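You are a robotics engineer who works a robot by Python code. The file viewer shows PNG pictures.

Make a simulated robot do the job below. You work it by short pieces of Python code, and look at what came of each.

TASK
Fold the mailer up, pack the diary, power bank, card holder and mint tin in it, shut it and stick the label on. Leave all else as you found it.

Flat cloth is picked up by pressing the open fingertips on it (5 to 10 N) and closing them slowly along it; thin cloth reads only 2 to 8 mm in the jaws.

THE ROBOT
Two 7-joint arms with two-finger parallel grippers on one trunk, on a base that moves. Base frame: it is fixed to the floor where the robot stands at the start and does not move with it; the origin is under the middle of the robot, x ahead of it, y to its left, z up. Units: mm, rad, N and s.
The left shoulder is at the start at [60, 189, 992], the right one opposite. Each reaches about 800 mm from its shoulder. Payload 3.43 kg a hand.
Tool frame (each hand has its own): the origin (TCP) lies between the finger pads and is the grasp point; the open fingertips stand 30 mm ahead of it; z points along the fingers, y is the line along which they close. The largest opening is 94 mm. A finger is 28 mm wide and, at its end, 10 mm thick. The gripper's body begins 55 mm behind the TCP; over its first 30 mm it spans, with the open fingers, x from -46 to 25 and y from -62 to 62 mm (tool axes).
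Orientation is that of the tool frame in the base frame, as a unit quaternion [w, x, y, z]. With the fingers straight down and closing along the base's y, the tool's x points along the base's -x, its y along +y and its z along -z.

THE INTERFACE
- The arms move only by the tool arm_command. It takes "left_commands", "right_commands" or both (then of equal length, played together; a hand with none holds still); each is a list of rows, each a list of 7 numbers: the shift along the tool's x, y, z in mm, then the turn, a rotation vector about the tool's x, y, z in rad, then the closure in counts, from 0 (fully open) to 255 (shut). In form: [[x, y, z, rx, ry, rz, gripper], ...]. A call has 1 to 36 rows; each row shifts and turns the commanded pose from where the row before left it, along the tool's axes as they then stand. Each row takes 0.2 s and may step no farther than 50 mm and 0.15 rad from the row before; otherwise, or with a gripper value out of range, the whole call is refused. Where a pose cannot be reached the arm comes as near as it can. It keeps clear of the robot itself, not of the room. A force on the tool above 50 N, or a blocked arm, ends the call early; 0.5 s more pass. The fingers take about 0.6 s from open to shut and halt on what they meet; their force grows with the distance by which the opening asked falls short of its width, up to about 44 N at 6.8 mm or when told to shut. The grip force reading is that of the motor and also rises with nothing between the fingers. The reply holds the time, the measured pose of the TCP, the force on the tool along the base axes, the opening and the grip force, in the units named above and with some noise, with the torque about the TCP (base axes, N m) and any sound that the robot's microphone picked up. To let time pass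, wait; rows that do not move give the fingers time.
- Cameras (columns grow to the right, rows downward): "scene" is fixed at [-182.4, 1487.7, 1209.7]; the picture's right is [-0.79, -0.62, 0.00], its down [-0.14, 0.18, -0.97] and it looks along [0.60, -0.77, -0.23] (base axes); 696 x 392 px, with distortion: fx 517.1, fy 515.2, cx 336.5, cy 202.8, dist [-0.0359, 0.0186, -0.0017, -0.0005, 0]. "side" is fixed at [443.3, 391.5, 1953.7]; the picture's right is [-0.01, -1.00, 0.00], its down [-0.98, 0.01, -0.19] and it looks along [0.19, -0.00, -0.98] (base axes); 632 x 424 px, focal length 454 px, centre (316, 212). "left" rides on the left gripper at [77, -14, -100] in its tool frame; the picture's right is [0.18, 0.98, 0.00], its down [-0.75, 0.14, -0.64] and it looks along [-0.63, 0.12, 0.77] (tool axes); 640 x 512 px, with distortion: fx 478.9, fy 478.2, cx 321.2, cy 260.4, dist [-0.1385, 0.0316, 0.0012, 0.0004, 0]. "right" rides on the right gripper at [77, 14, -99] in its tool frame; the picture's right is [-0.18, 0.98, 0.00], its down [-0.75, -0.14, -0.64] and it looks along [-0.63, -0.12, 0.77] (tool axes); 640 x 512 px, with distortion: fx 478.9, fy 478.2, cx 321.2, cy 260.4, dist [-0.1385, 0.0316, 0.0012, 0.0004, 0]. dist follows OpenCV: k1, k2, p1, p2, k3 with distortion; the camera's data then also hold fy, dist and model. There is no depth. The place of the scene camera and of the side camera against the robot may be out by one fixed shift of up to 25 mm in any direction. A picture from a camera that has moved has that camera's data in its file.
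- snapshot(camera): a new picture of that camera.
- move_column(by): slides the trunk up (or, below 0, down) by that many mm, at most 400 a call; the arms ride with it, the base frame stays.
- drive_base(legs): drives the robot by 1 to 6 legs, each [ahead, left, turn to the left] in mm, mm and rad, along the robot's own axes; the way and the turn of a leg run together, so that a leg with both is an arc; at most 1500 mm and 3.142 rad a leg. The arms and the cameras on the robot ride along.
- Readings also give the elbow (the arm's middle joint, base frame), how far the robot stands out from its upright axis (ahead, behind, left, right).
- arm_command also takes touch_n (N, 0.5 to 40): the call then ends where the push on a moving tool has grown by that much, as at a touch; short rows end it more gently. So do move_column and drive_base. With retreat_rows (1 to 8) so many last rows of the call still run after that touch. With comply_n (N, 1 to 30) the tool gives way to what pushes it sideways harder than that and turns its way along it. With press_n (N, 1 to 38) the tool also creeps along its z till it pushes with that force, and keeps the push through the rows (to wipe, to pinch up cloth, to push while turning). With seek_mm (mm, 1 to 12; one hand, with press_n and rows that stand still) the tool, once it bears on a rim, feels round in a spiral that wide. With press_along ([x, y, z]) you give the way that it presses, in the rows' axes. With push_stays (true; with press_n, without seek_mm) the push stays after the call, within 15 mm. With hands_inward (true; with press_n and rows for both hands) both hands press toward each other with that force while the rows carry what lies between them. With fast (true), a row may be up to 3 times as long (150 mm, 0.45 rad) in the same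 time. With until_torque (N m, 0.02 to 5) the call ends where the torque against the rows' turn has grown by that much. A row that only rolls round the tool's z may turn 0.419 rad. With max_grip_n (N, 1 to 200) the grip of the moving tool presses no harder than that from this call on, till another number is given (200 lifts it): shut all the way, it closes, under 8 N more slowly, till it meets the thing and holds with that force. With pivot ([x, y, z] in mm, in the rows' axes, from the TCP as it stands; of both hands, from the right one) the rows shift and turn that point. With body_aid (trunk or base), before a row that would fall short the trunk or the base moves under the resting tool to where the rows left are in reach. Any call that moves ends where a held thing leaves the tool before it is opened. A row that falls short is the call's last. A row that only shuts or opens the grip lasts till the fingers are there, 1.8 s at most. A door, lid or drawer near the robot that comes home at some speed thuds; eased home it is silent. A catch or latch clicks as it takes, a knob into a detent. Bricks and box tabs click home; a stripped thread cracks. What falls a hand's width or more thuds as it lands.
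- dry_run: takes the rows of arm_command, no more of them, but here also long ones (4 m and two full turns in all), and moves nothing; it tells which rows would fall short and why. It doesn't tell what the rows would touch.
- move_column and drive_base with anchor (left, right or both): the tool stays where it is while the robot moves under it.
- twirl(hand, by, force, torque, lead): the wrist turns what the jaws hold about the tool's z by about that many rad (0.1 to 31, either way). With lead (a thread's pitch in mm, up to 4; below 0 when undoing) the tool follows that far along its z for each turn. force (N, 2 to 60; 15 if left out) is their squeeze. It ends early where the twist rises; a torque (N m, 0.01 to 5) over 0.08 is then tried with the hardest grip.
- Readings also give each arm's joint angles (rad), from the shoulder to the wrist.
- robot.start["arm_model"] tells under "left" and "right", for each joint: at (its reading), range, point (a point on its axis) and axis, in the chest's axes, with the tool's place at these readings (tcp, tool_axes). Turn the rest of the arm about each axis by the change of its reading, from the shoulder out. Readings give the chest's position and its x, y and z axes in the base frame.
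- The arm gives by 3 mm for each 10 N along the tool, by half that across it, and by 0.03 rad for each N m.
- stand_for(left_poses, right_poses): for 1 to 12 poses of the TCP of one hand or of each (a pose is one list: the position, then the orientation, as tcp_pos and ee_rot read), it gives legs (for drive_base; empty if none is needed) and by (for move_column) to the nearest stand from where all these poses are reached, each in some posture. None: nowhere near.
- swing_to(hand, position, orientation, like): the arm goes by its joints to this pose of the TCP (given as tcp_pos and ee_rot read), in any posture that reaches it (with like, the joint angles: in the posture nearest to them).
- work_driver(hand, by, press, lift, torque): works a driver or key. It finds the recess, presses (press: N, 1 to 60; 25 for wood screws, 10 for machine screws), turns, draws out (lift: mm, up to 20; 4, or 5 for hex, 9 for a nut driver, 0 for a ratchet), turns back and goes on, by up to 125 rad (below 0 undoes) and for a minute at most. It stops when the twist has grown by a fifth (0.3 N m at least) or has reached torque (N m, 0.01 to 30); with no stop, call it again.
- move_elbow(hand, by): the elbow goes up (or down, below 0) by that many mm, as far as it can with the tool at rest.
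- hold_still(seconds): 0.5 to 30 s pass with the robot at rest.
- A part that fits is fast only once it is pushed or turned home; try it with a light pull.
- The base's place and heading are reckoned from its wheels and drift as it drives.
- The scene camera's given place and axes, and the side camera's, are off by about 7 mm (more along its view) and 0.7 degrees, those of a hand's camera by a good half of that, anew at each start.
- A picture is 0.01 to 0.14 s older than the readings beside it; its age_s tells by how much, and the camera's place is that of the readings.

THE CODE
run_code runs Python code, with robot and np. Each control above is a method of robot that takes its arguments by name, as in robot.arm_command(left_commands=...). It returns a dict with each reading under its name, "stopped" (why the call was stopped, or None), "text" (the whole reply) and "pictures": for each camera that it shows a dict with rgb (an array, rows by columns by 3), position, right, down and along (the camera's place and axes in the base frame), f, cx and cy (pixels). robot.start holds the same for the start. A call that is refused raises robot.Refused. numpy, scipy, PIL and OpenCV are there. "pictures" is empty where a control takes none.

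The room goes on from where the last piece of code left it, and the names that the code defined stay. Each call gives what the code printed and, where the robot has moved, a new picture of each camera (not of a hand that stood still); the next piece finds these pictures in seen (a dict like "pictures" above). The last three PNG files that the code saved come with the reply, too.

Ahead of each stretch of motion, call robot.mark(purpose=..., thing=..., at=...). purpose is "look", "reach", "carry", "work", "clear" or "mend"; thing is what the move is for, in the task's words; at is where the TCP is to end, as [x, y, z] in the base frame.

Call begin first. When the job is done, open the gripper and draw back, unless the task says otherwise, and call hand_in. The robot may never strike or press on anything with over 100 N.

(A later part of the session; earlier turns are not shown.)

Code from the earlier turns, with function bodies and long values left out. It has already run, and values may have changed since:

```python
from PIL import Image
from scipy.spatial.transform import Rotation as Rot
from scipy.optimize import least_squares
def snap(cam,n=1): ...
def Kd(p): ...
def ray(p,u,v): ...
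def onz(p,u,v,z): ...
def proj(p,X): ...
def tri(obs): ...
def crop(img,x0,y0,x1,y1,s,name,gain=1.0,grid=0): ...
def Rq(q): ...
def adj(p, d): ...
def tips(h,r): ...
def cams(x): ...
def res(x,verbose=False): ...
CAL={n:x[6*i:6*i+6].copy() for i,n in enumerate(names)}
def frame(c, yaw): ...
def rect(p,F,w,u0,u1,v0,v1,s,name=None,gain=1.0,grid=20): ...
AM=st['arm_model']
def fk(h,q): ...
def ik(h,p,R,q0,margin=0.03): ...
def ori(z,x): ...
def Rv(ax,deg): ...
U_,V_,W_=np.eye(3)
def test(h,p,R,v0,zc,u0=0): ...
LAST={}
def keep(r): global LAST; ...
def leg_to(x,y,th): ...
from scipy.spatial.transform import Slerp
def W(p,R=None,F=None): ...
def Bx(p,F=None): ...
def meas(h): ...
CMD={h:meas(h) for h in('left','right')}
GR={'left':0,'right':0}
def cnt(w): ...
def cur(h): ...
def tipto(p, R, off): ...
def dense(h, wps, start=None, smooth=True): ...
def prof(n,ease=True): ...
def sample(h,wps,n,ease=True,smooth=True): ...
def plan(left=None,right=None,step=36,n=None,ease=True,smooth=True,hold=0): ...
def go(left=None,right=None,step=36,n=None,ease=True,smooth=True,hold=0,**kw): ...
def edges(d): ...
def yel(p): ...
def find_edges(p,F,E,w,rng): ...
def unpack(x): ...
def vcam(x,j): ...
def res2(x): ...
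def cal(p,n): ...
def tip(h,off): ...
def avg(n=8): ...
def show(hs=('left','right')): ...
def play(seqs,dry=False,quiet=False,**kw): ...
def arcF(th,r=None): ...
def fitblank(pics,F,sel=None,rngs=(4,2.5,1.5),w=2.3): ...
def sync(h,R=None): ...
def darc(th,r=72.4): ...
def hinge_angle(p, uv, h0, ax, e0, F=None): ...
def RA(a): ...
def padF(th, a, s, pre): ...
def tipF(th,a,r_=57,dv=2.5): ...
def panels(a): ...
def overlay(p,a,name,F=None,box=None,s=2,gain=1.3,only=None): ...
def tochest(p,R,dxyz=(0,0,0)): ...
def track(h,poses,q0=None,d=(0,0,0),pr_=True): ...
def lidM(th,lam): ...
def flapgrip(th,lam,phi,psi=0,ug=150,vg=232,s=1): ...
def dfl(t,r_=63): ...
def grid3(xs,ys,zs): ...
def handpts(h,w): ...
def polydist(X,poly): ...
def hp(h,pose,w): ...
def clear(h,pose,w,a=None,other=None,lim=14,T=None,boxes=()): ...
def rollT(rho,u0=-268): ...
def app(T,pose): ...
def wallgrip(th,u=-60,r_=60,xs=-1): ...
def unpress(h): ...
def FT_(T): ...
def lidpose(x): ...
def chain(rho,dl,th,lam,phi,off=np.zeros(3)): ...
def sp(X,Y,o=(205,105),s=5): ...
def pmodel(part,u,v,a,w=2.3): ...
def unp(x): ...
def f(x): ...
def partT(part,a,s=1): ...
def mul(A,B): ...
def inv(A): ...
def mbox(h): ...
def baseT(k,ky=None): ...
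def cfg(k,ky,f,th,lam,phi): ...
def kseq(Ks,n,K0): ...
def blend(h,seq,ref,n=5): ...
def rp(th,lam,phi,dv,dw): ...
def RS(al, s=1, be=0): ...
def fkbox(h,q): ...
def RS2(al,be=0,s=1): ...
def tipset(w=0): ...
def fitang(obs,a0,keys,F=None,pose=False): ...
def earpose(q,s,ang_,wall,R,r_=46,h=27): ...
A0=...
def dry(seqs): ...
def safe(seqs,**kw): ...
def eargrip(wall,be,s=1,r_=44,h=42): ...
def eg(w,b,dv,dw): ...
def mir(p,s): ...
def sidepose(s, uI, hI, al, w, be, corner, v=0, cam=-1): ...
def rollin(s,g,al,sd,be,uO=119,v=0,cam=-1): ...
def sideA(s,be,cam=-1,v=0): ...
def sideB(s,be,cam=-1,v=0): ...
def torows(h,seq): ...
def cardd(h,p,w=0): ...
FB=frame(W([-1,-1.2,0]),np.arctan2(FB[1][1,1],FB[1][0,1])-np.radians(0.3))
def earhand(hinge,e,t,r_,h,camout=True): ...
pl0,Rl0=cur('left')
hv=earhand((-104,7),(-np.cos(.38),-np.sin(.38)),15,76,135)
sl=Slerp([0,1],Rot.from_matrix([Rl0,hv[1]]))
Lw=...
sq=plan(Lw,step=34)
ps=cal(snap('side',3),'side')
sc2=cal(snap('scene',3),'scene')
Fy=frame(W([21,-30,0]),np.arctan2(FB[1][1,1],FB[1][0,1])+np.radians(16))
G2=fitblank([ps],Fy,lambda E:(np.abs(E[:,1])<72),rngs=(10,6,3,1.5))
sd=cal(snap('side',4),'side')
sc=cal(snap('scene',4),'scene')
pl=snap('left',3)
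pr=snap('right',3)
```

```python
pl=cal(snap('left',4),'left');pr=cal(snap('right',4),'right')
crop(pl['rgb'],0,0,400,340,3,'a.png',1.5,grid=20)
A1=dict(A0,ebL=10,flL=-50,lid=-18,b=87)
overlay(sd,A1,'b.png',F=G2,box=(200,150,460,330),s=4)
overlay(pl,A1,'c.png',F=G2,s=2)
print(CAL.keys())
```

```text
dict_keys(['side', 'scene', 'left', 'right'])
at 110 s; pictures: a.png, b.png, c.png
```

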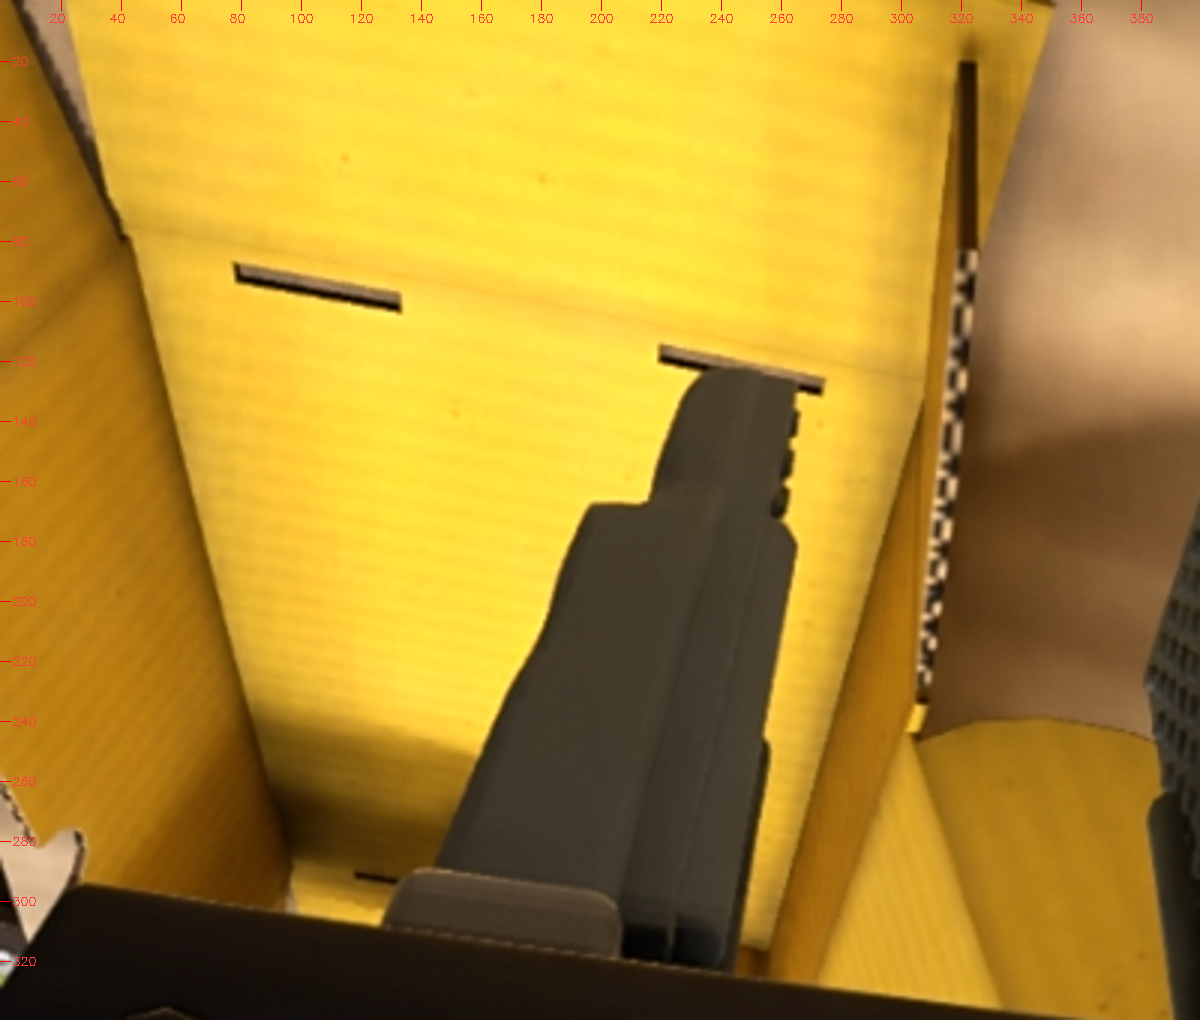

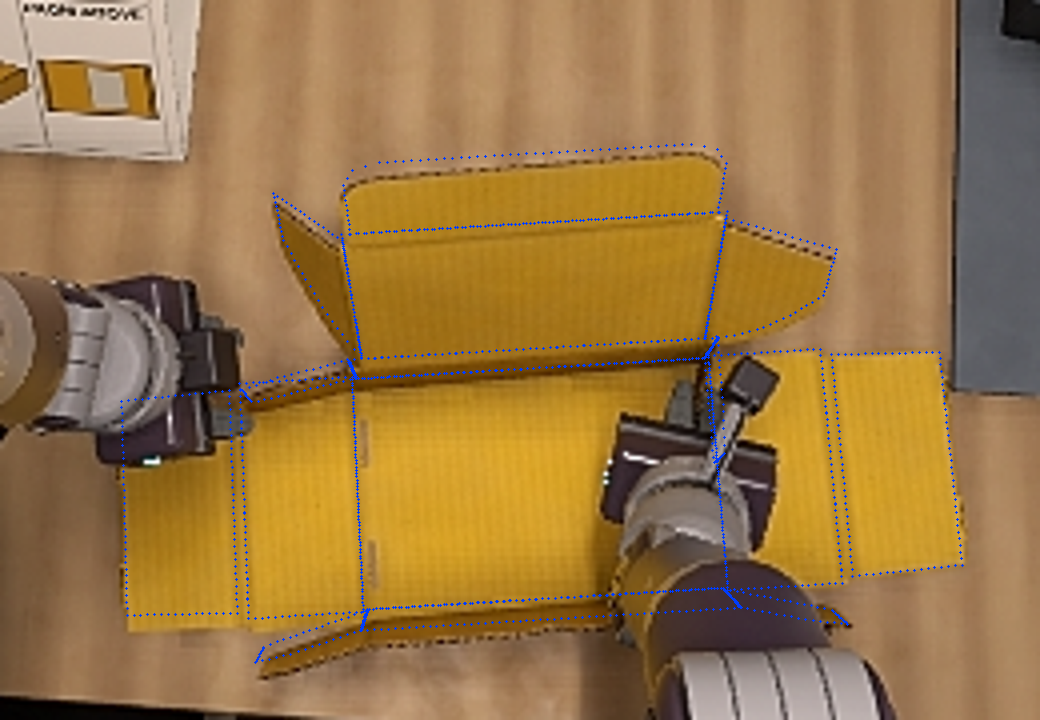

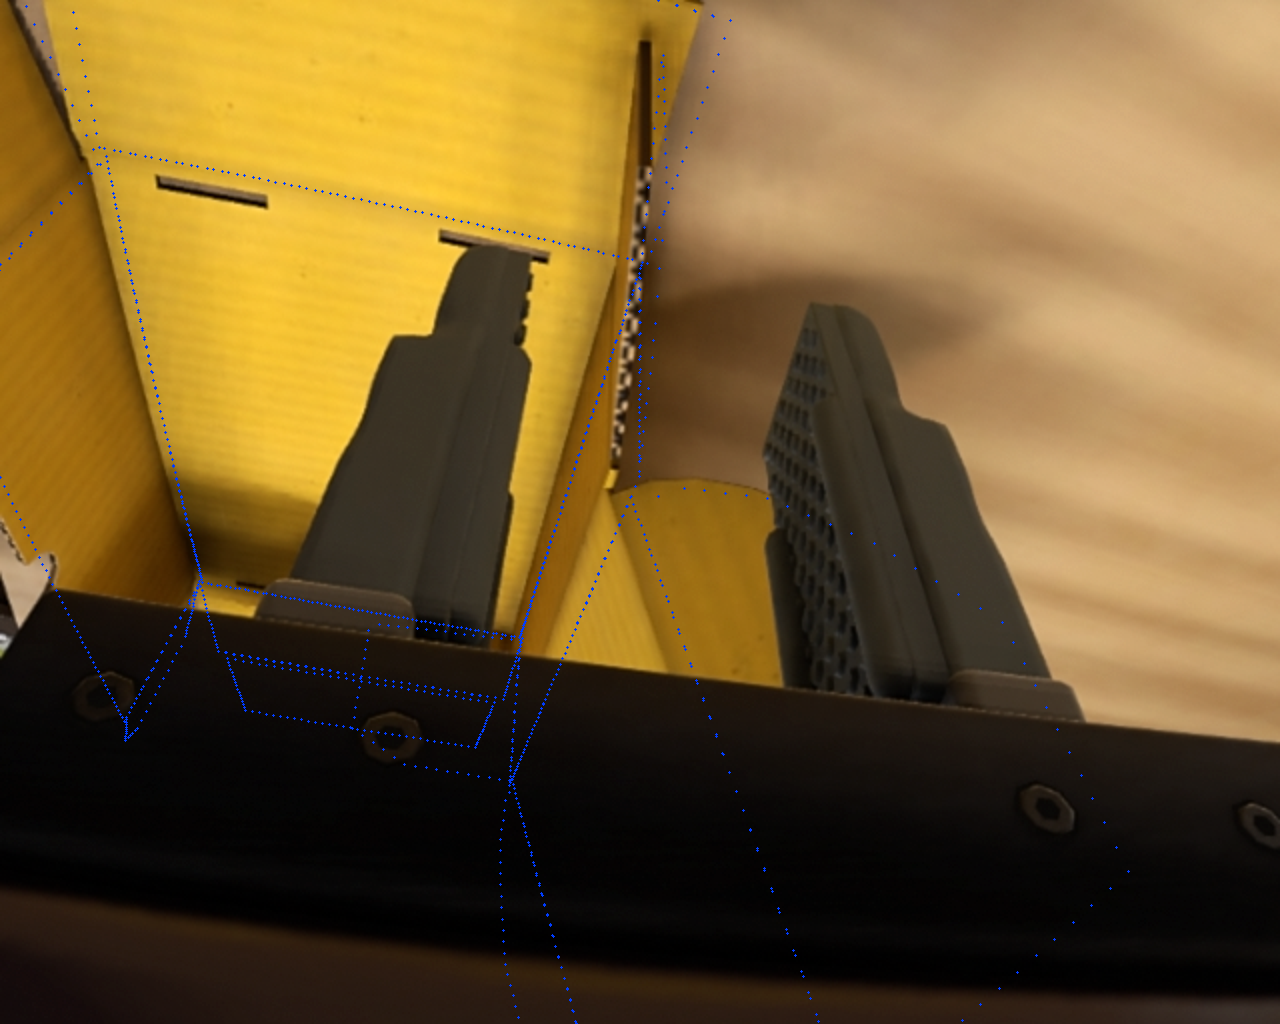

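```python
c3=lambda X,Y:np.array(sp(X,Y,(0,0),3))
obs=[(pl,'base',-111.4,-54.2,c3(233,262)),(pl,'base',-111.4,-23.7,c3(401,293)),(pl,'base',-106.8,-23.7,c3(402,313)),(pl,'base',-106.8,-54.2,c3(237,282)),
(pl,'base',-111.4,23.7,c3(659,344)),(pl,'base',-111.4,54.2,c3(825,379)),(pl,'base',-106.8,54.2,c3(824,396)),(pl,'base',-106.8,23.7,c3(660,362)),(pl,'base',106.8,-54.2,c3(355,871))]
def fitpose(obs,F,a={},w=2.3):
    y0=np.arctan2(F[1][1,1],F[1][0,1]);mk=lambda x:frame(W([x[0],x[1],0],F=F),y0+np.radians(x[2]))
    f=lambda x:np.concatenate([proj(p,W(pmodel(part,u,v,a,w),F=mk(x)))[0]-uv for p,part,u,v,uv in obs])
    s=least_squares(f,[0,0,0],loss='soft_l1');print(s.x.round(2),s.fun.round(1));return mk(s.x)
G3=fitpose(obs,G2)
yaw=lambda F:np.degrees(np.arctan2(F[1][1,1],F[1][0,1]))
print(Bx(G3[0]),yaw(G3)-yaw(FB))
ob2=[(pl,'eb',-158,141.5,c3(967,249)),(pl,'eb',-182,128,c3(968,62)),(pl,'eb',-113,144.3,c3(921,703))]
f=lambda x:np.concatenate([proj(p,W(pmodel(part,u,v,{'b':x[0],'ebL':x[1]},1.15),F=G3))[0]-uv for p,part,u,v,uv in ob2])
s=least_squares(f,[87,10]);print(s.x,s.fun.round(1))
for u,v in[(-113,144.3),(-158,141.5),(-182,128),(-113,76.6),(-182,81),(113,144.3),(113,76.6)]:
    print(u,v,Bx(W(pmodel('eb',u,v,{'b':s.x[0],'ebL':s.x[1],'ebR':70},1.15),F=G3)).round(1))
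show()
print(LAST['left_joint angles'],LAST['right_joint angles'],AM['left']['range'])
```

```text
[-0.03 -4.43  0.86] [ 0.4 -0.1 -0.  -0.1  0.1 -0.1  0.3  0.1  0.4 -0.1 -0.  -0.4 -1.   0.2
 -0.5  0.3  0.2 -0.5]
[ 28.06537006 -31.01996567   0.        ] 17.94212053225674
[92.46489843  5.63085947] [-17.4  67.8  -6.4  59.1 -13.5  -7.3]
-113 144.3 [-101.2    1.3   71.8]
-158 141.5 [-142.5  -16.6   68.8]
-182 128 [-164.6  -25.6   55.2]
-113 76.6 [-102.1    4.1    4.1]
-182 81 [-165.3  -23.7    8.3]
113 144.3 [113.8  70.9  71.8]
113 76.6 [112.9  73.7   4.1]
left tcp [-174.   -21.5  135.7] off [ 0.5 -0.3  0.7] [ 0.2 -0.2 -0.5] F [ 0.1  0.  -0.1] T [-0.01 -0.   -0.03] w 40.0 g 0.0
right tcp [112.4  29.8  39.8] off [-0.9 -0.2  3.6] [ 0.8  0.7 -0.2] F [3.  0.1 8.5] T [ 0.19  0.42 -0.09] w 6.8 g 30.4
[0.068, 0.686, 0.049, 2.313, -1.623, -0.255, 0.358] [-0.253, 0.267, 1.452, 1.312, -2.786, 0.466, -0.115] [[-2.25147, 2.25147], [-0.31416, 2.70526], [-0.45379, 1.65806], [0.03491, 2.56563], [-2.86234, 2.86234], [-2.00713, 0.95993], [-3.00197, 3.00197]]
at 110 s; pictures: none, as the robot has not moved
```

```python
ob2=[(pl,'eb',-182,128,c3(967,249)),(pl,'eb',-182,81,c3(968,62)),(pl,'eb',-113,144.3,c3(921,703))]
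f=lambda x:np.concatenate([proj(p,W(pmodel(part,u,v,{'b':x[0],'ebL':x[1]},1.15),F=G3))[0]-uv for p,part,u,v,uv in ob2])
s=least_squares(f,[87,10]);print(s.x,s.fun.round(1))
for u,v in[(-113,144.3),(-158,141.5),(-182,128),(-113,76.6),(-182,81),(113,144.3),(113,76.6)]:
    print(u,v,Bx(W(pmodel('eb',u,v,{'b':s.x[0],'ebL':s.x[1],'ebR':70},1.15),F=G3)).round(1))
A1=dict(A0,ebL=s.x[1],flL=-50,lid=-18,b=s.x[0],ebR=72)
overlay(pr,A1,'c.png',F=G3,s=2)
overlay(sc,A1,'b.png',F=G3,box=(280,130,480,300),s=5)
```

```text
[87.03575549  7.85130018] [ 0.1  0.1 -0.2  0.1  0.5 -4.7]
-113 144.3 [-103.2    7.7   71.8]
-158 141.5 [-143.7  -12.    69.3]
-182 128 [-165.1  -23.1   56. ]
-113 76.6 [-102.2    4.3    4.1]
-182 81 [-164.4  -25.5    9. ]
113 144.3 [111.8  77.3  71.8]
113 76.6 [112.8  74.    4.1]
at 110 s; pictures: c.png, b.png
```

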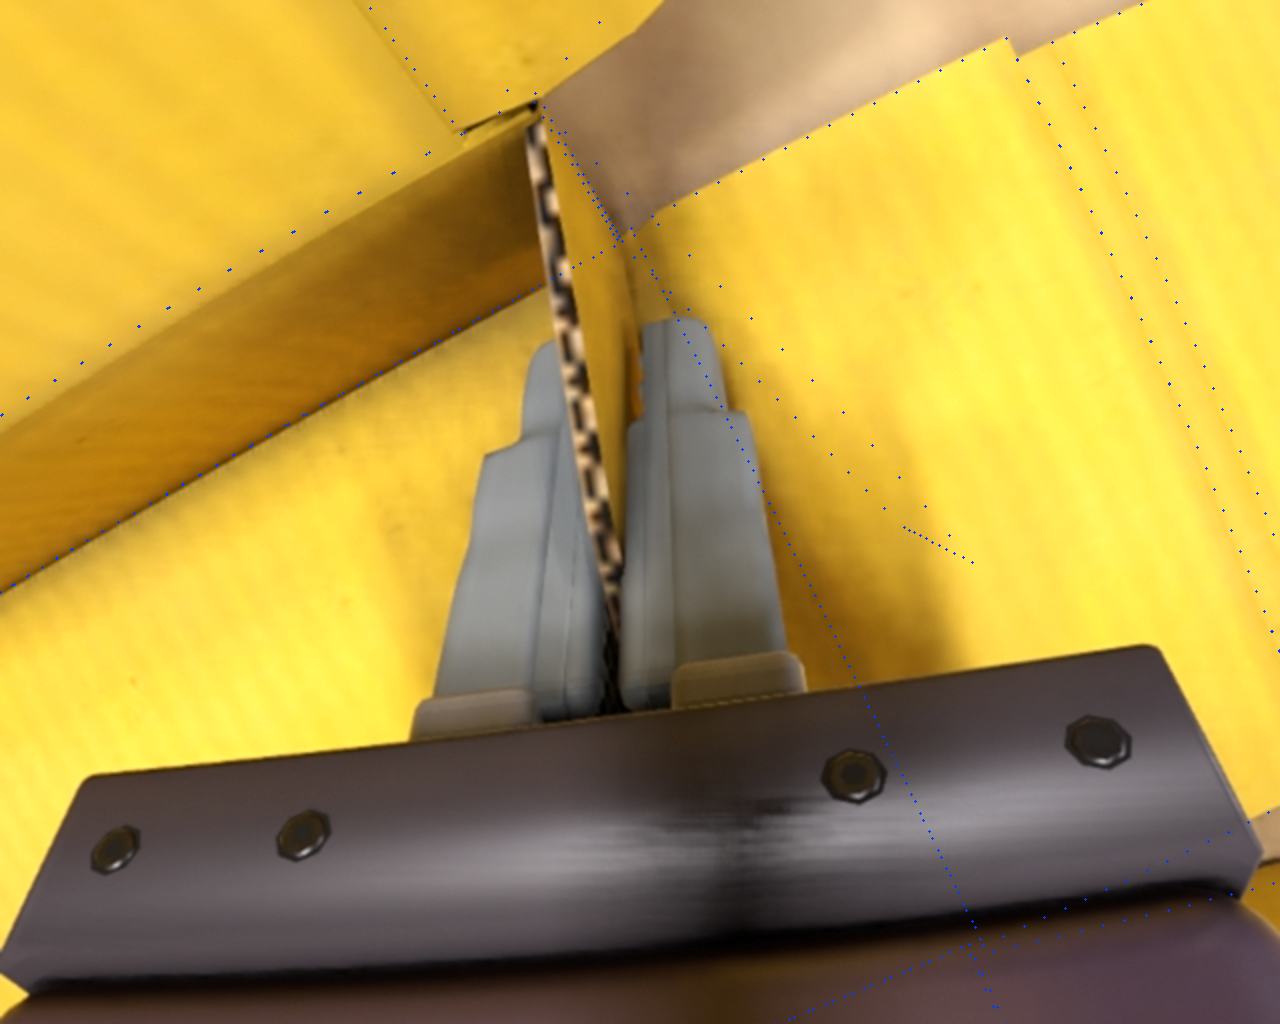

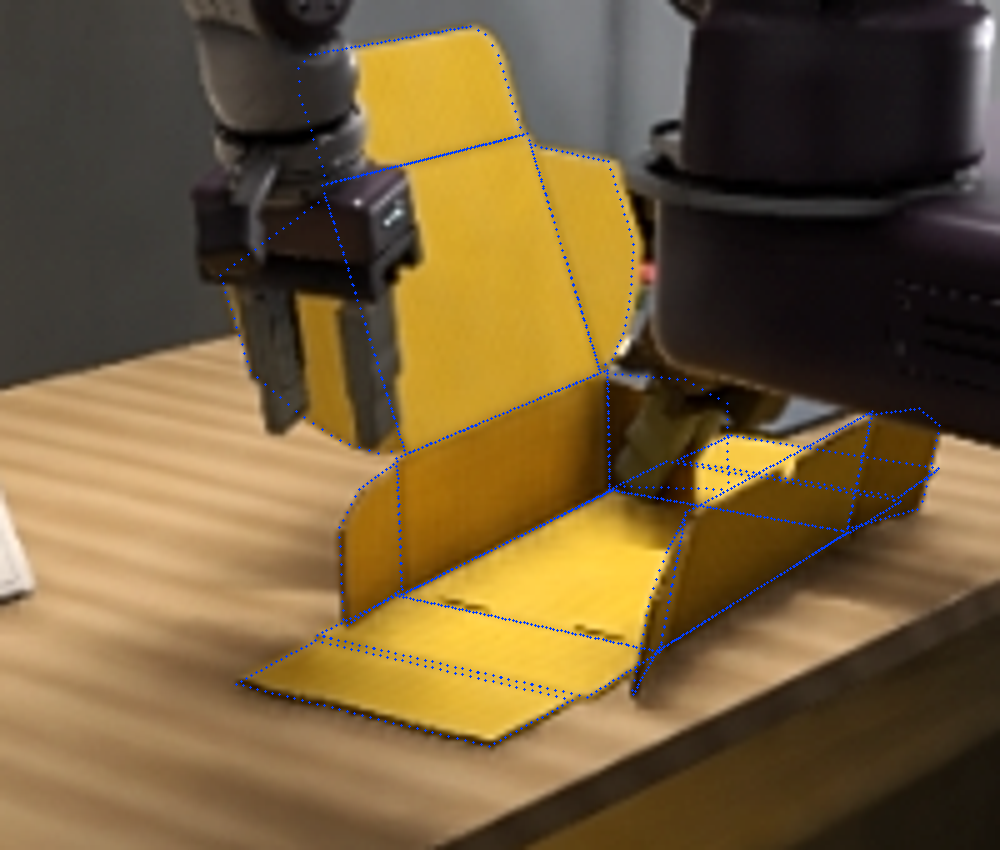

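```python
piv=np.array([112.8,74.0,0]);hL0=np.array([-102.9,6.4,0])
def swingT(d): 
    R=Rv(W_,d);return R,piv-R@piv
def ebLpose(sw,ang,t=15,r_=53,h=51):
    # sw: how far the blank has been swung back (0..17.94), ang: the ear's angle
    T=swingT(-sw);hg=T[0]@hL0+T[1];d=np.radians(17.94-sw+ang)
    return earhand(hg[:2],(-np.cos(d),-np.sin(d)),t,r_,h)
print(swingT(-17.94)[0]@hL0+swingT(-17.94)[1])
steps=[(0,7.8),(6,14),(12,22),(16,33),(17.94,50),(17.94,70),(17.94,90),(17.94,110),(17.94,130),(17.94,146)]
other=('right',cur('right'),7)
for sw,an in steps:
    P_=ebLpose(sw,an);a=dict(A1,ebL=an,ebR=108-sw)
    print(sw,an,P_[0].round(0),[c for c in clear('left',P_,7,a,other,lim=12,T=swingT(17.94-sw)) if 'f+/ebL' not in c and 'f-/ebL' not in c],cardd('left',P_))
_=track('left',[ebLpose(*s_) for s_ in steps])
```

```text
[-113.23479055   76.12684332    0.        ]
0 7.8 [-151.  -17.   51.] [] 153
6 14 [-156.    6.   51.] [] 133
12 22 [-159.   28.   51.] [] 116
16 33 [-157.   38.   51.] [] 113
17.94 50 [-147.   36.   51.] [] 124
17.94 70 [-131.   26.   51.] [] 139
17.94 90 [-113.   23.   51.] [] 150
17.94 110 [-95.  26.  51.] [] 161
17.94 130 [-79.  36.  51.] [] 170
17.94 146 [-69.  46.  51.] ['f-/b 5', 'f-/lid 10', 'body/lid 0', 'cam/other body 9'] 175
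[-0.02  0.71  0.53  1.91 -1.05 -0.27 -0.06] 0.0
[-0.    0.81  0.37  1.93 -1.22 -0.25  0.1 ] 0.0
[ 0.    0.9   0.24  1.93 -1.37 -0.24  0.29] 0.0
[-0.01  0.9   0.24  1.91 -1.29 -0.22  0.34] 0.0
[-0.07  0.77  0.47  1.82 -0.9  -0.2   0.27] 0.0
[-0.18  0.65  0.66  1.75 -0.26 -0.18  0.08] 0.0
[-0.29  0.74  0.5   1.85  0.35 -0.21 -0.07] 0.0
[-0.39  0.89  0.25  1.93  0.94 -0.22 -0.22] 0.0
[-0.45  1.03  0.02  1.95  1.71 -0.24 -0.58] 0.0
[-0.47  1.11 -0.07  1.87  2.22 -0.33 -0.81] 0.0
at 110 s; pictures: none, as the robot has not moved
```

```python
g0=ebLpose(0,7.8)
seq=plan(left=[(g0[0]-g0[1][:,2]*45,g0[1],cnt(34)),(g0[0],g0[1],cnt(24))],step=28)
seq['left']+= [(g0[0],g0[1],255)]
robot.mark(purpose='reach',thing='mailer: back-left ear',at=W(g0[0]).tolist())
r=safe(seq)
show(['right'])
```

```text
None | time: 111.4
left tcp [-150.5  -17.8   51.4] off [ 0.2 -1.1  0.4] [-0.3 -0.4 -0.2] F [-1.7  0.3  1.3] T [-0.34 -0.17  0.1 ] w 6.5 g 44.0
right tcp [112.4  29.5  39.4] off [-0.8 -0.5  3.2] [ 1.   0.7 -0.2] F [ 4.  -0.9  7.6] T [ 0.47  0.43 -0.19] w 6.9 g 30.0
at 111 s; pictures: scene, left, side
```

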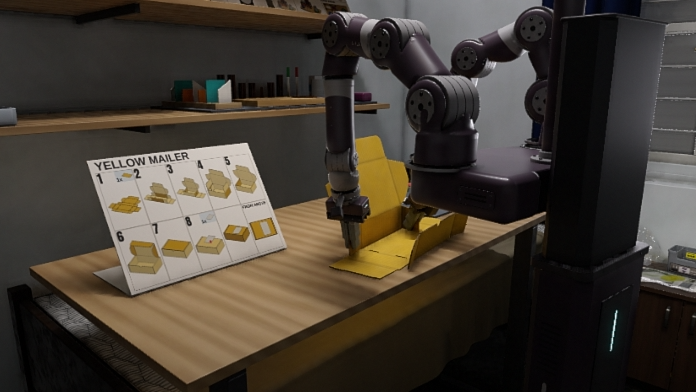

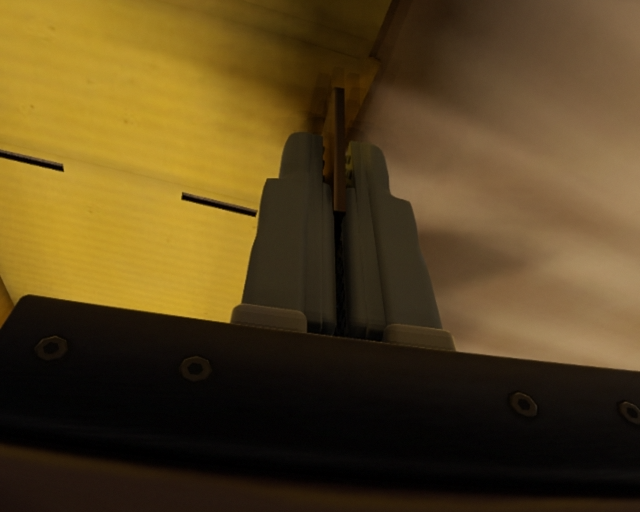

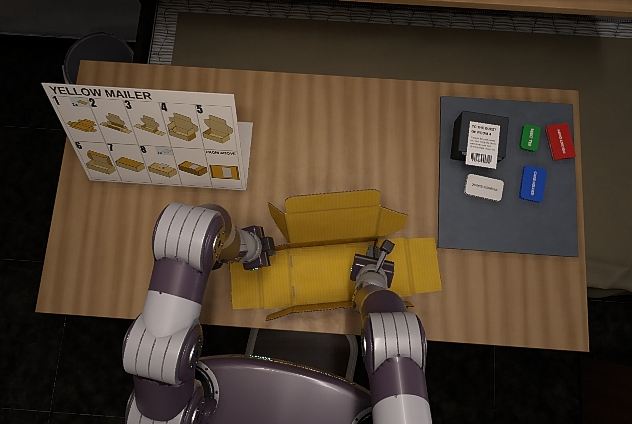

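```python
steps=[(3,10),(6,14),(9,18),(12,23),(14.5,29),(16.5,37),(17.94,50),(17.94,60),(17.94,70),(17.94,80),(17.94,90),(17.94,100),(17.94,110),(17.94,120),(17.94,130),(17.94,137),(17.94,143)]
wps=[ebLpose(*s_)+(255,) for s_ in steps]
seq=plan(left=wps,step=32);print(len(seq['left']))
robot.mark(purpose='work',thing='mailer: fold back-left ear in',at=W(wps[-1][0]).tolist())
r=safe(seq)
show(['right']);print(LAST['left_joint angles'])
```

```text
23
None | time: 116.3
left tcp [-69.   41.4  52.3] off [ 1.9 -2.9  1.3] [-0.2 -0.1 -0.4] F [-1.2 -0.4  5.5] T [-0.24  0.1  -0.03] w 6.5 g 44.0
right tcp [112.1  29.1  37.1] off [-1.2 -0.9  0.9] [1.1 1.1 0.3] F [-0.1 -0.2  3.8] T [0.58 0.66 0.  ] w 6.9 g 31.4
[-0.478, 1.124, -0.126, 1.937, 2.103, -0.298, -0.744]
at 116 s; pictures: scene, left, side
```

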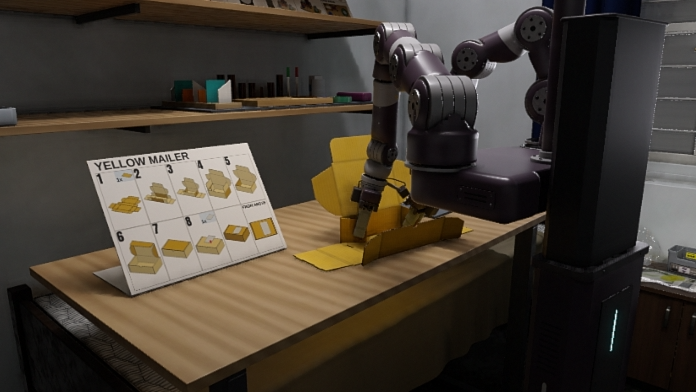

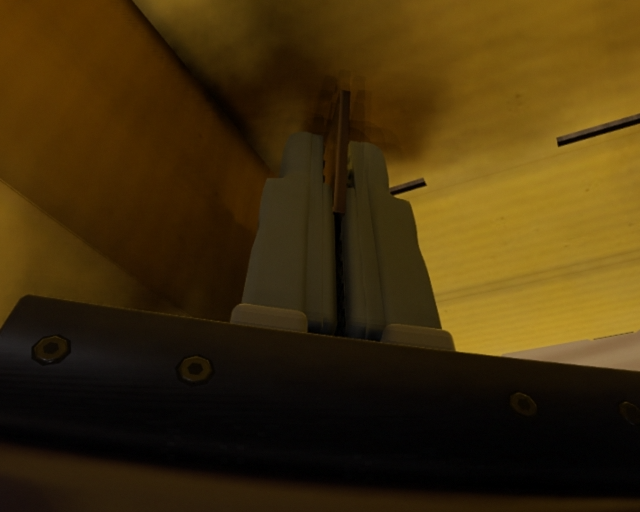

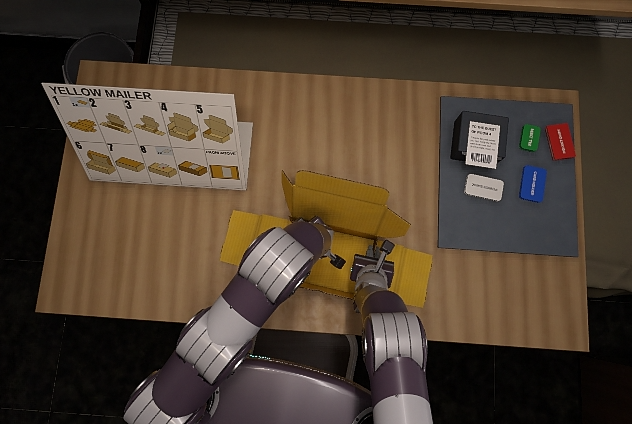

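```python
robot.mark(purpose='work',thing='mailer: crease back-left ear',at=W(ebLpose(17.94,151)[0]).tolist())
r=play({'left':[ebLpose(17.94,a)+(255,) for a in(146,149,151.5)]},touch_n=8)
show(['right'])
sd=cal(snap('side',3),'side');pl=cal(snap('left',2),'left')
overlay(sd,dict(A1,ebL=150,ebR=90),'b.png',F=FB,box=(200,150,460,330),s=4)
```

```text
None | time: 117.8
left tcp [-64.4  47.9  51.9] off [ 2.3 -2.9  0.9] [-0.1 -0.2 -0.4] F [-4.   1.   5.6] T [0.01 0.27 0.03] w 6.5 g 44.0
right tcp [112.   29.2  37.3] off [-1.3 -0.8  1.1] [0.8 1.2 0.2] F [0.1 0.8 5.9] T [0.34 0.69 0.  ] w 6.9 g 30.6
at 118 s; pictures: scene, left, side, b.png
```

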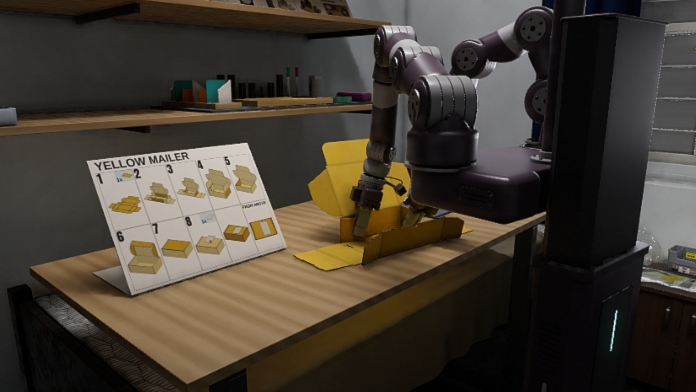

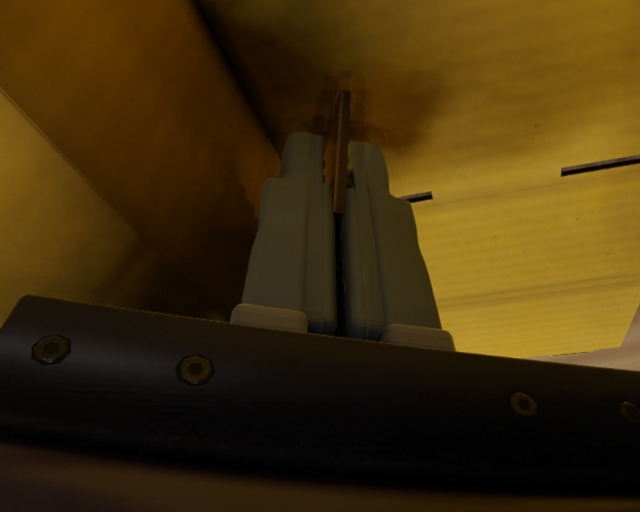

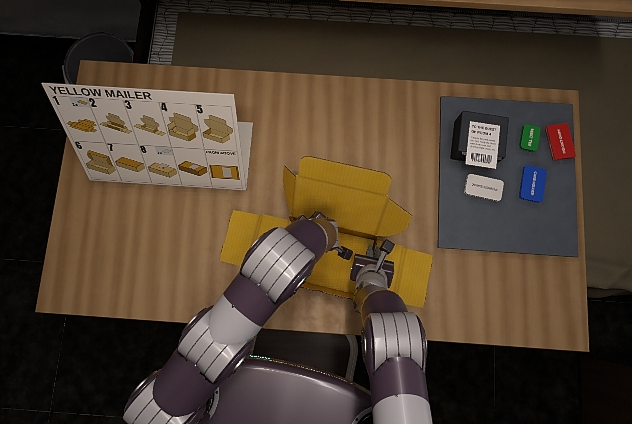

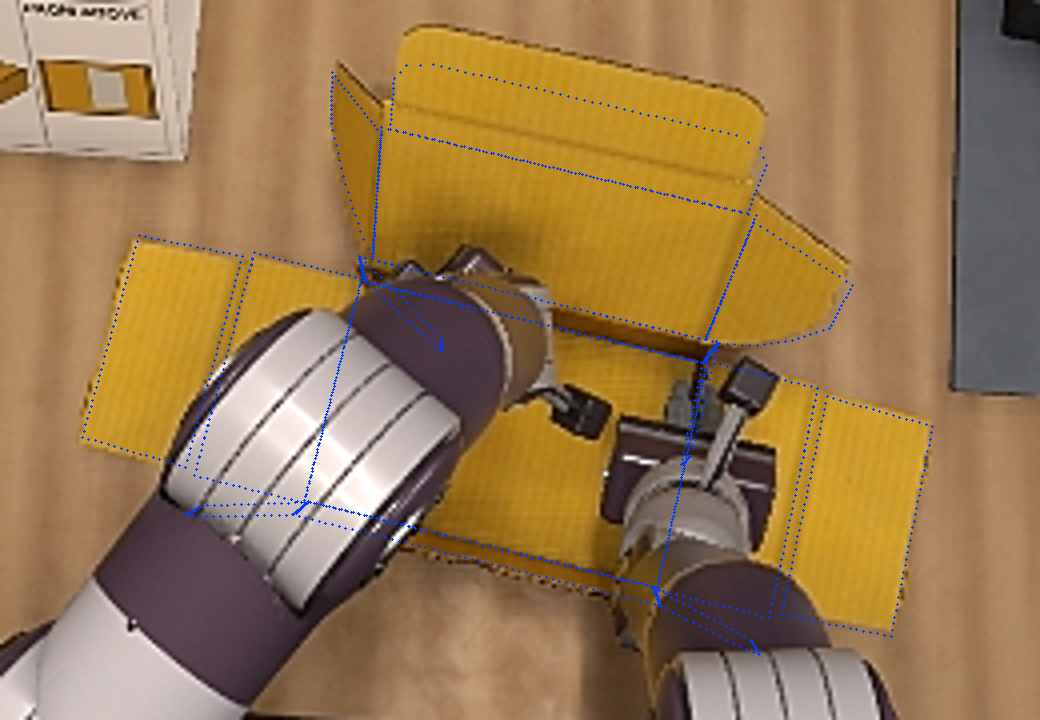

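```python
A1.update(f=78,efL=-13,ebL=82,ebR=90,lid=-24)
for u,v in[(-113,-144.3),(-158,-141.5),(-182,-128),(-182,-81),(-163,-124)]: print(pmodel('ef',u,v,A1,1.15).round(1))
def efLpose(ang,wall=88,r_=50,h=48,up=0):
    # hand on the front-left ear, square to the ear's own frame; camera toward the crease
    a={'f':wall,'efL':ang};P0=pmodel('ef',-113-r_,-73.6-h,a,1.15)
    e=pmodel('ef',-114-r_,-73.6-h,a,1.15)-P0;z=pmodel('ef',-113-r_,-72.6-h,a,1.15)-P0
    return P0-z*up,ori(z,-e)
hv=efLpose(-13,78,up=78)
print(hv[0])
back=[ebLpose(17.94,a)+(255,) for a in(140,128,116,104,94,86)]
b=ebLpose(17.94,85)
s1=plan(left=back,step=36)['left']
s1+=[(b[0],b[1],cnt(26))]
save=CMD['left'],GR['left'];CMD['left']=W(b[0],b[1]);GR['left']=cnt(26)
up=b[0]-b[1][:,2]*62
mid=(np.array([-140,-55,135.]),Rot.from_matrix(np.array([b[1],hv[1]])).mean().as_matrix())
s2=plan(left=[(up,b[1],cnt(30)),mid+(cnt(40),),hv+(cnt(44),)],step=38)['left']
CMD['left'],GR['left']=save
seq={'left':s1+s2};print(len(s1),len(s2))
for p in s2[::2]: print(p[0].round(0),clear('left',p[:2],94*(1-p[2]/255),A1,other,lim=10))
print(dry(seq))
for an in(-13,20,60,90,120,150): print(an,clear('left',efLpose(an),7,dict(A1,f=88,efL=an),other,lim=12))
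```

```text
[-113.   -88.3   70.3]
[-156.8  -97.6   65.5]
[-180.2 -100.1   51.1]
[-180.2  -90.3    5.2]
[-161.7  -95.1   48.1]
[-161.71850324 -110.79863975  122.05809999]
13 19
[-118.   20.   66.] ['f+/ebL 10']
[-120.    5.  113.] []
[-124.  -13.  124.] []
[-130.  -29.  131.] []
[-136.  -45.  134.] []
[-142.  -60.  135.] []
[-147.  -75.  134.] []
[-153.  -90.  131.] []
[-159. -104.  126.] []
[-162. -111.  122.] []
True
-13 ['f+/efL 4', 'f-/efL 3']
20 ['f+/efL 4', 'f-/efL 3']
60 ['f+/efL 4', 'f-/efL 3']
90 ['f+/efL 4', 'f-/efL 3']
120 ['f+/efL 3', 'f-/efL 4']
150 ['f+/efL 3', 'f-/f 1', 'f-/efL 4']
at 118 s; pictures: scene, side
```

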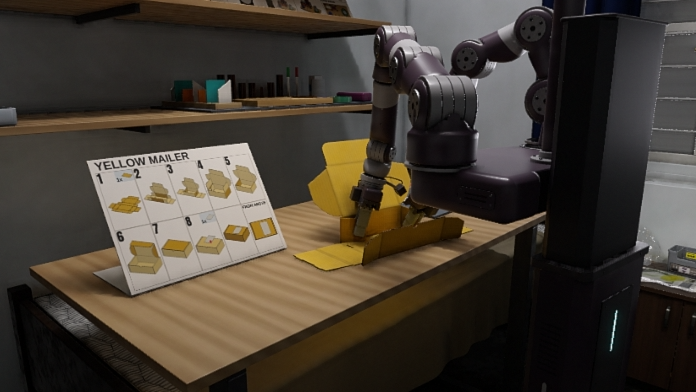

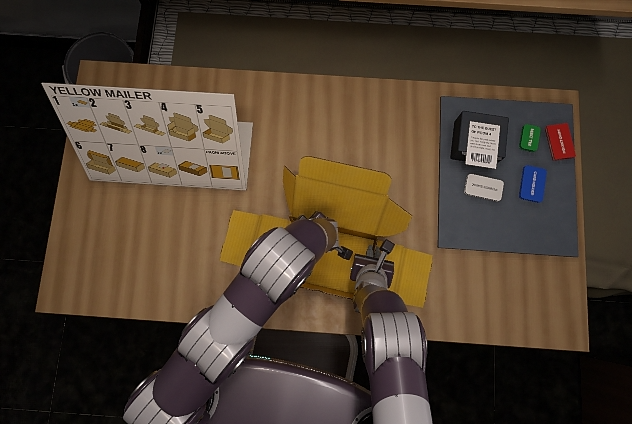

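```python
robot.mark(purpose='work',thing='mailer: set back-left ear square',at=W(b[0]).tolist())
r=play({'left':s1})
robot.mark(purpose='reach',thing='mailer: front-left ear',at=W(hv[0]).tolist())
r=play({'left':s2});show(['right'])
sd=cal(snap('side',3),'side');pl=cal(snap('left',3),'left');sc=cal(snap('scene',3),'scene')
overlay(pl,A1,'a.png',s=2)
overlay(sc,A1,'b.png',box=(280,130,480,300),s=5)
overlay(sd,A1,'c.png',box=(200,150,460,330),s=4)
```

```text
None | time: 121.1
left tcp [-115.9   22.6   50.4] off [ 1.9 -0.8 -0.6] [ 0.2 -0.3 -0.4] F [ 1.1 -0.4  0.4] T [-0.    0.02  0.05] w 26.4 g 0.0
None | time: 125.1
left tcp [-160.8 -113.   121.3] off [ 0.9 -2.2 -0.7] [ 0.1 -0.2 -0.4] F [ 0.4 -0.4 -0.5] T [ 0.   -0.02  0.01] w 43.6 g 0.0
right tcp [112.5  28.2  38.2] off [-0.7 -1.8  2. ] [0.3 1.2 0.1] F [1.8 0.4 3.5] T [ 0.19  0.7  -0.03] w 6.9 g 30.8
at 125 s; pictures: scene, left, side, a.png, b.png, c.png
```

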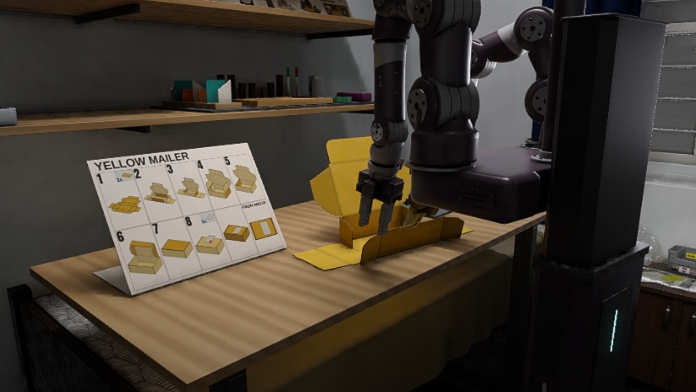

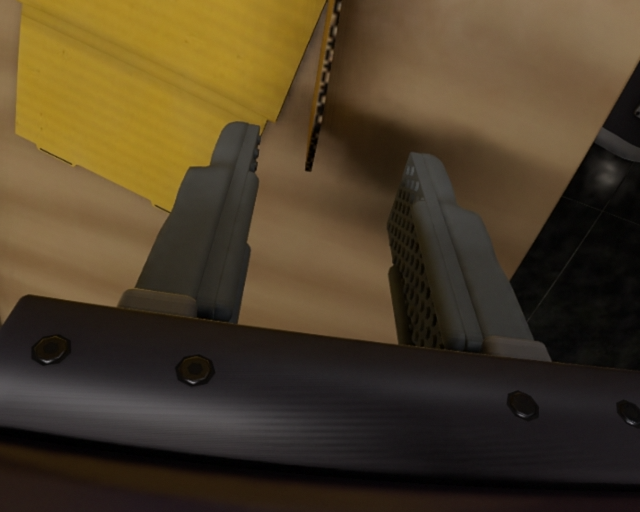

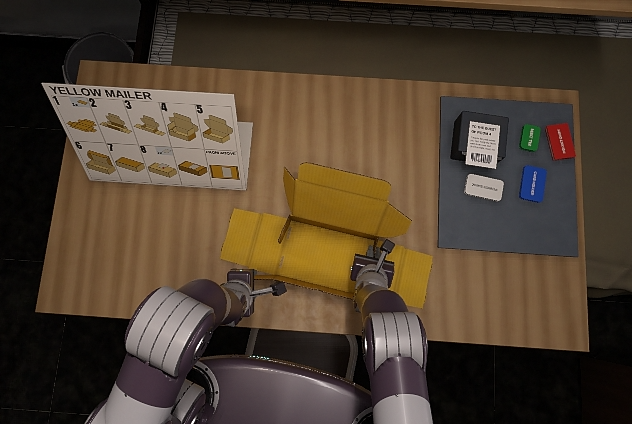

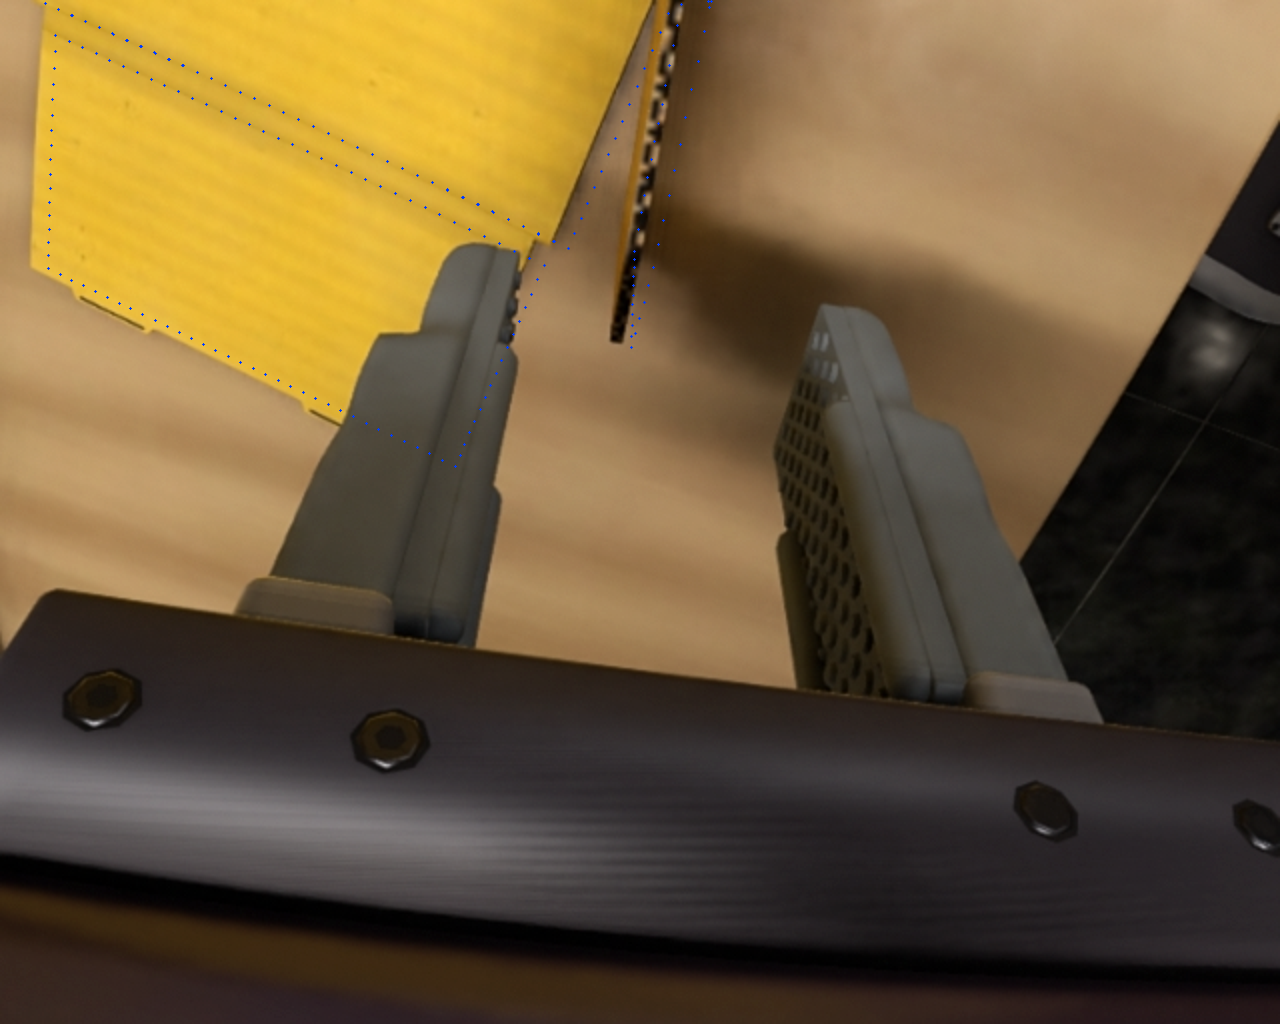

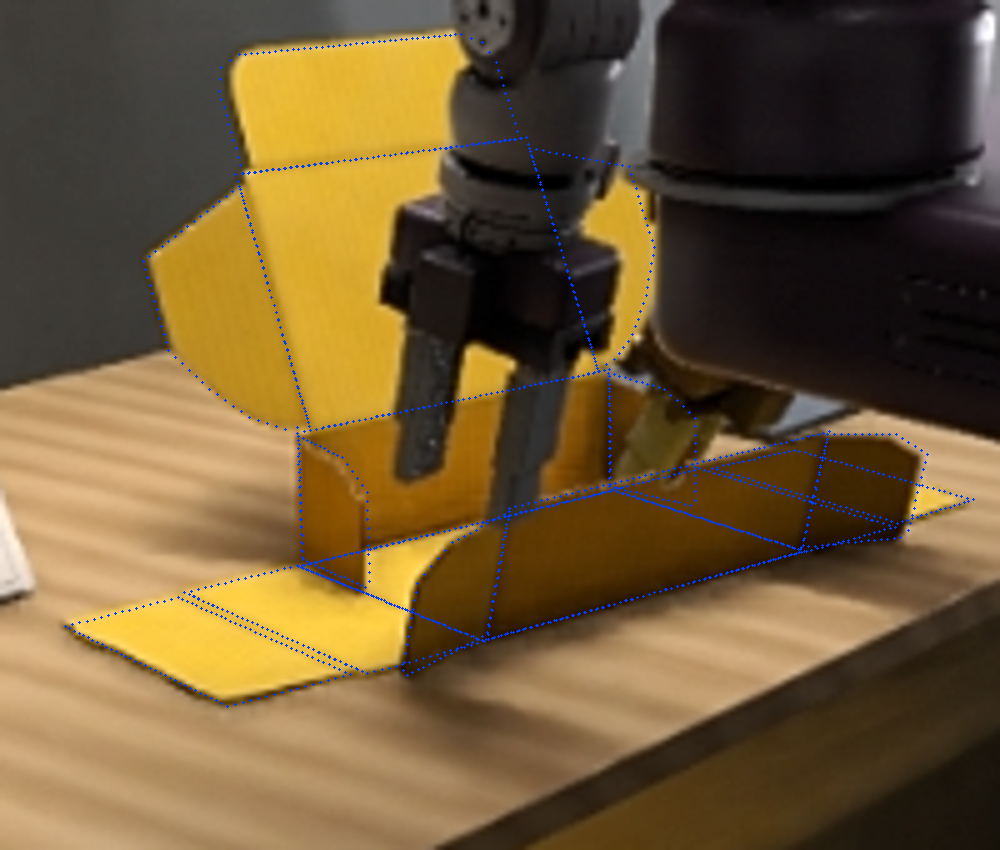

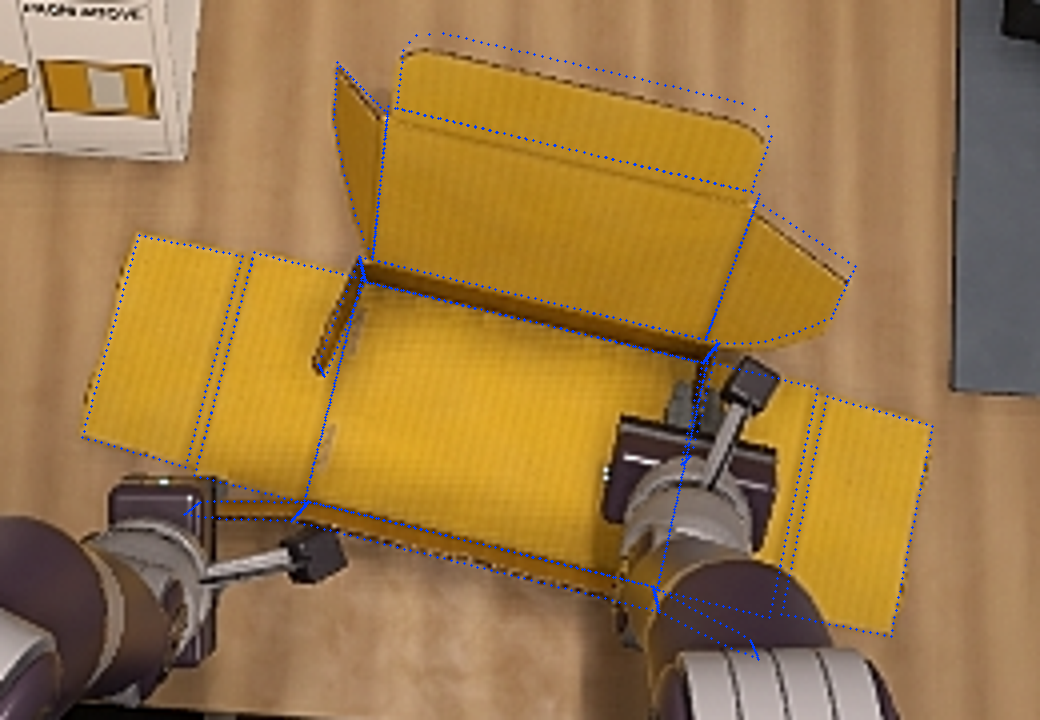

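```python
dv=np.array([-1,3.5,0])
E=lambda an,wall=88,**k:(efLpose(an,wall,**k)[0]+dv,efLpose(an,wall,**k)[1])
g0=E(-13,78)
seq=plan(left=[E(-13,78,up=45)+(cnt(34),),g0+(cnt(24),)],step=28)
seq['left']+=[g0+(255,)]
robot.mark(purpose='reach',thing='mailer: front-left ear',at=W(g0[0]).tolist())
r=safe(seq)
assert 4<LAST['left_gripper_width']<9
wps=[E(a,w)+(255,) for a,w in[(-6,82),(4,86),(15,88)]+[(a,88) for a in range(30,141,10)]+[(145,88)]]
seq=plan(left=wps,step=38);print(len(seq['left']))
robot.mark(purpose='work',thing='mailer: fold front-left ear in',at=W(wps[-1][0]).tolist())
r=safe(seq);show(['right']);print(LAST['left_joint angles'])
```

```text
None | time: 126.6
left tcp [-161.2  -93.2   45. ] off [ 1.5 -2.1 -0.7] [ 0.2 -0.3 -0.2] F [0.1 1.4 0.7] T [0.06 0.18 0.06] w 6.2 g 43.7
25
None | time: 131.9
left tcp [-73.6 -45.6  49.4] off [-0.6 -2.5 -0.7] [ 0.1 -0.2 -0.5] F [-3.6  0.6  6.1] T [-0.13  0.13 -0.07] w 6.2 g 44.3
right tcp [112.7  28.9  37.4] off [-0.6 -1.1  1.2] [ 0.4  1.1 -0.1] F [2.  1.8 3.7] T [ 0.21  0.67 -0.08] w 6.9 g 30.5
[-0.438, 0.682, 0.565, 1.847, -0.796, 0.017, 0.257]
at 132 s; pictures: scene, left, side
```

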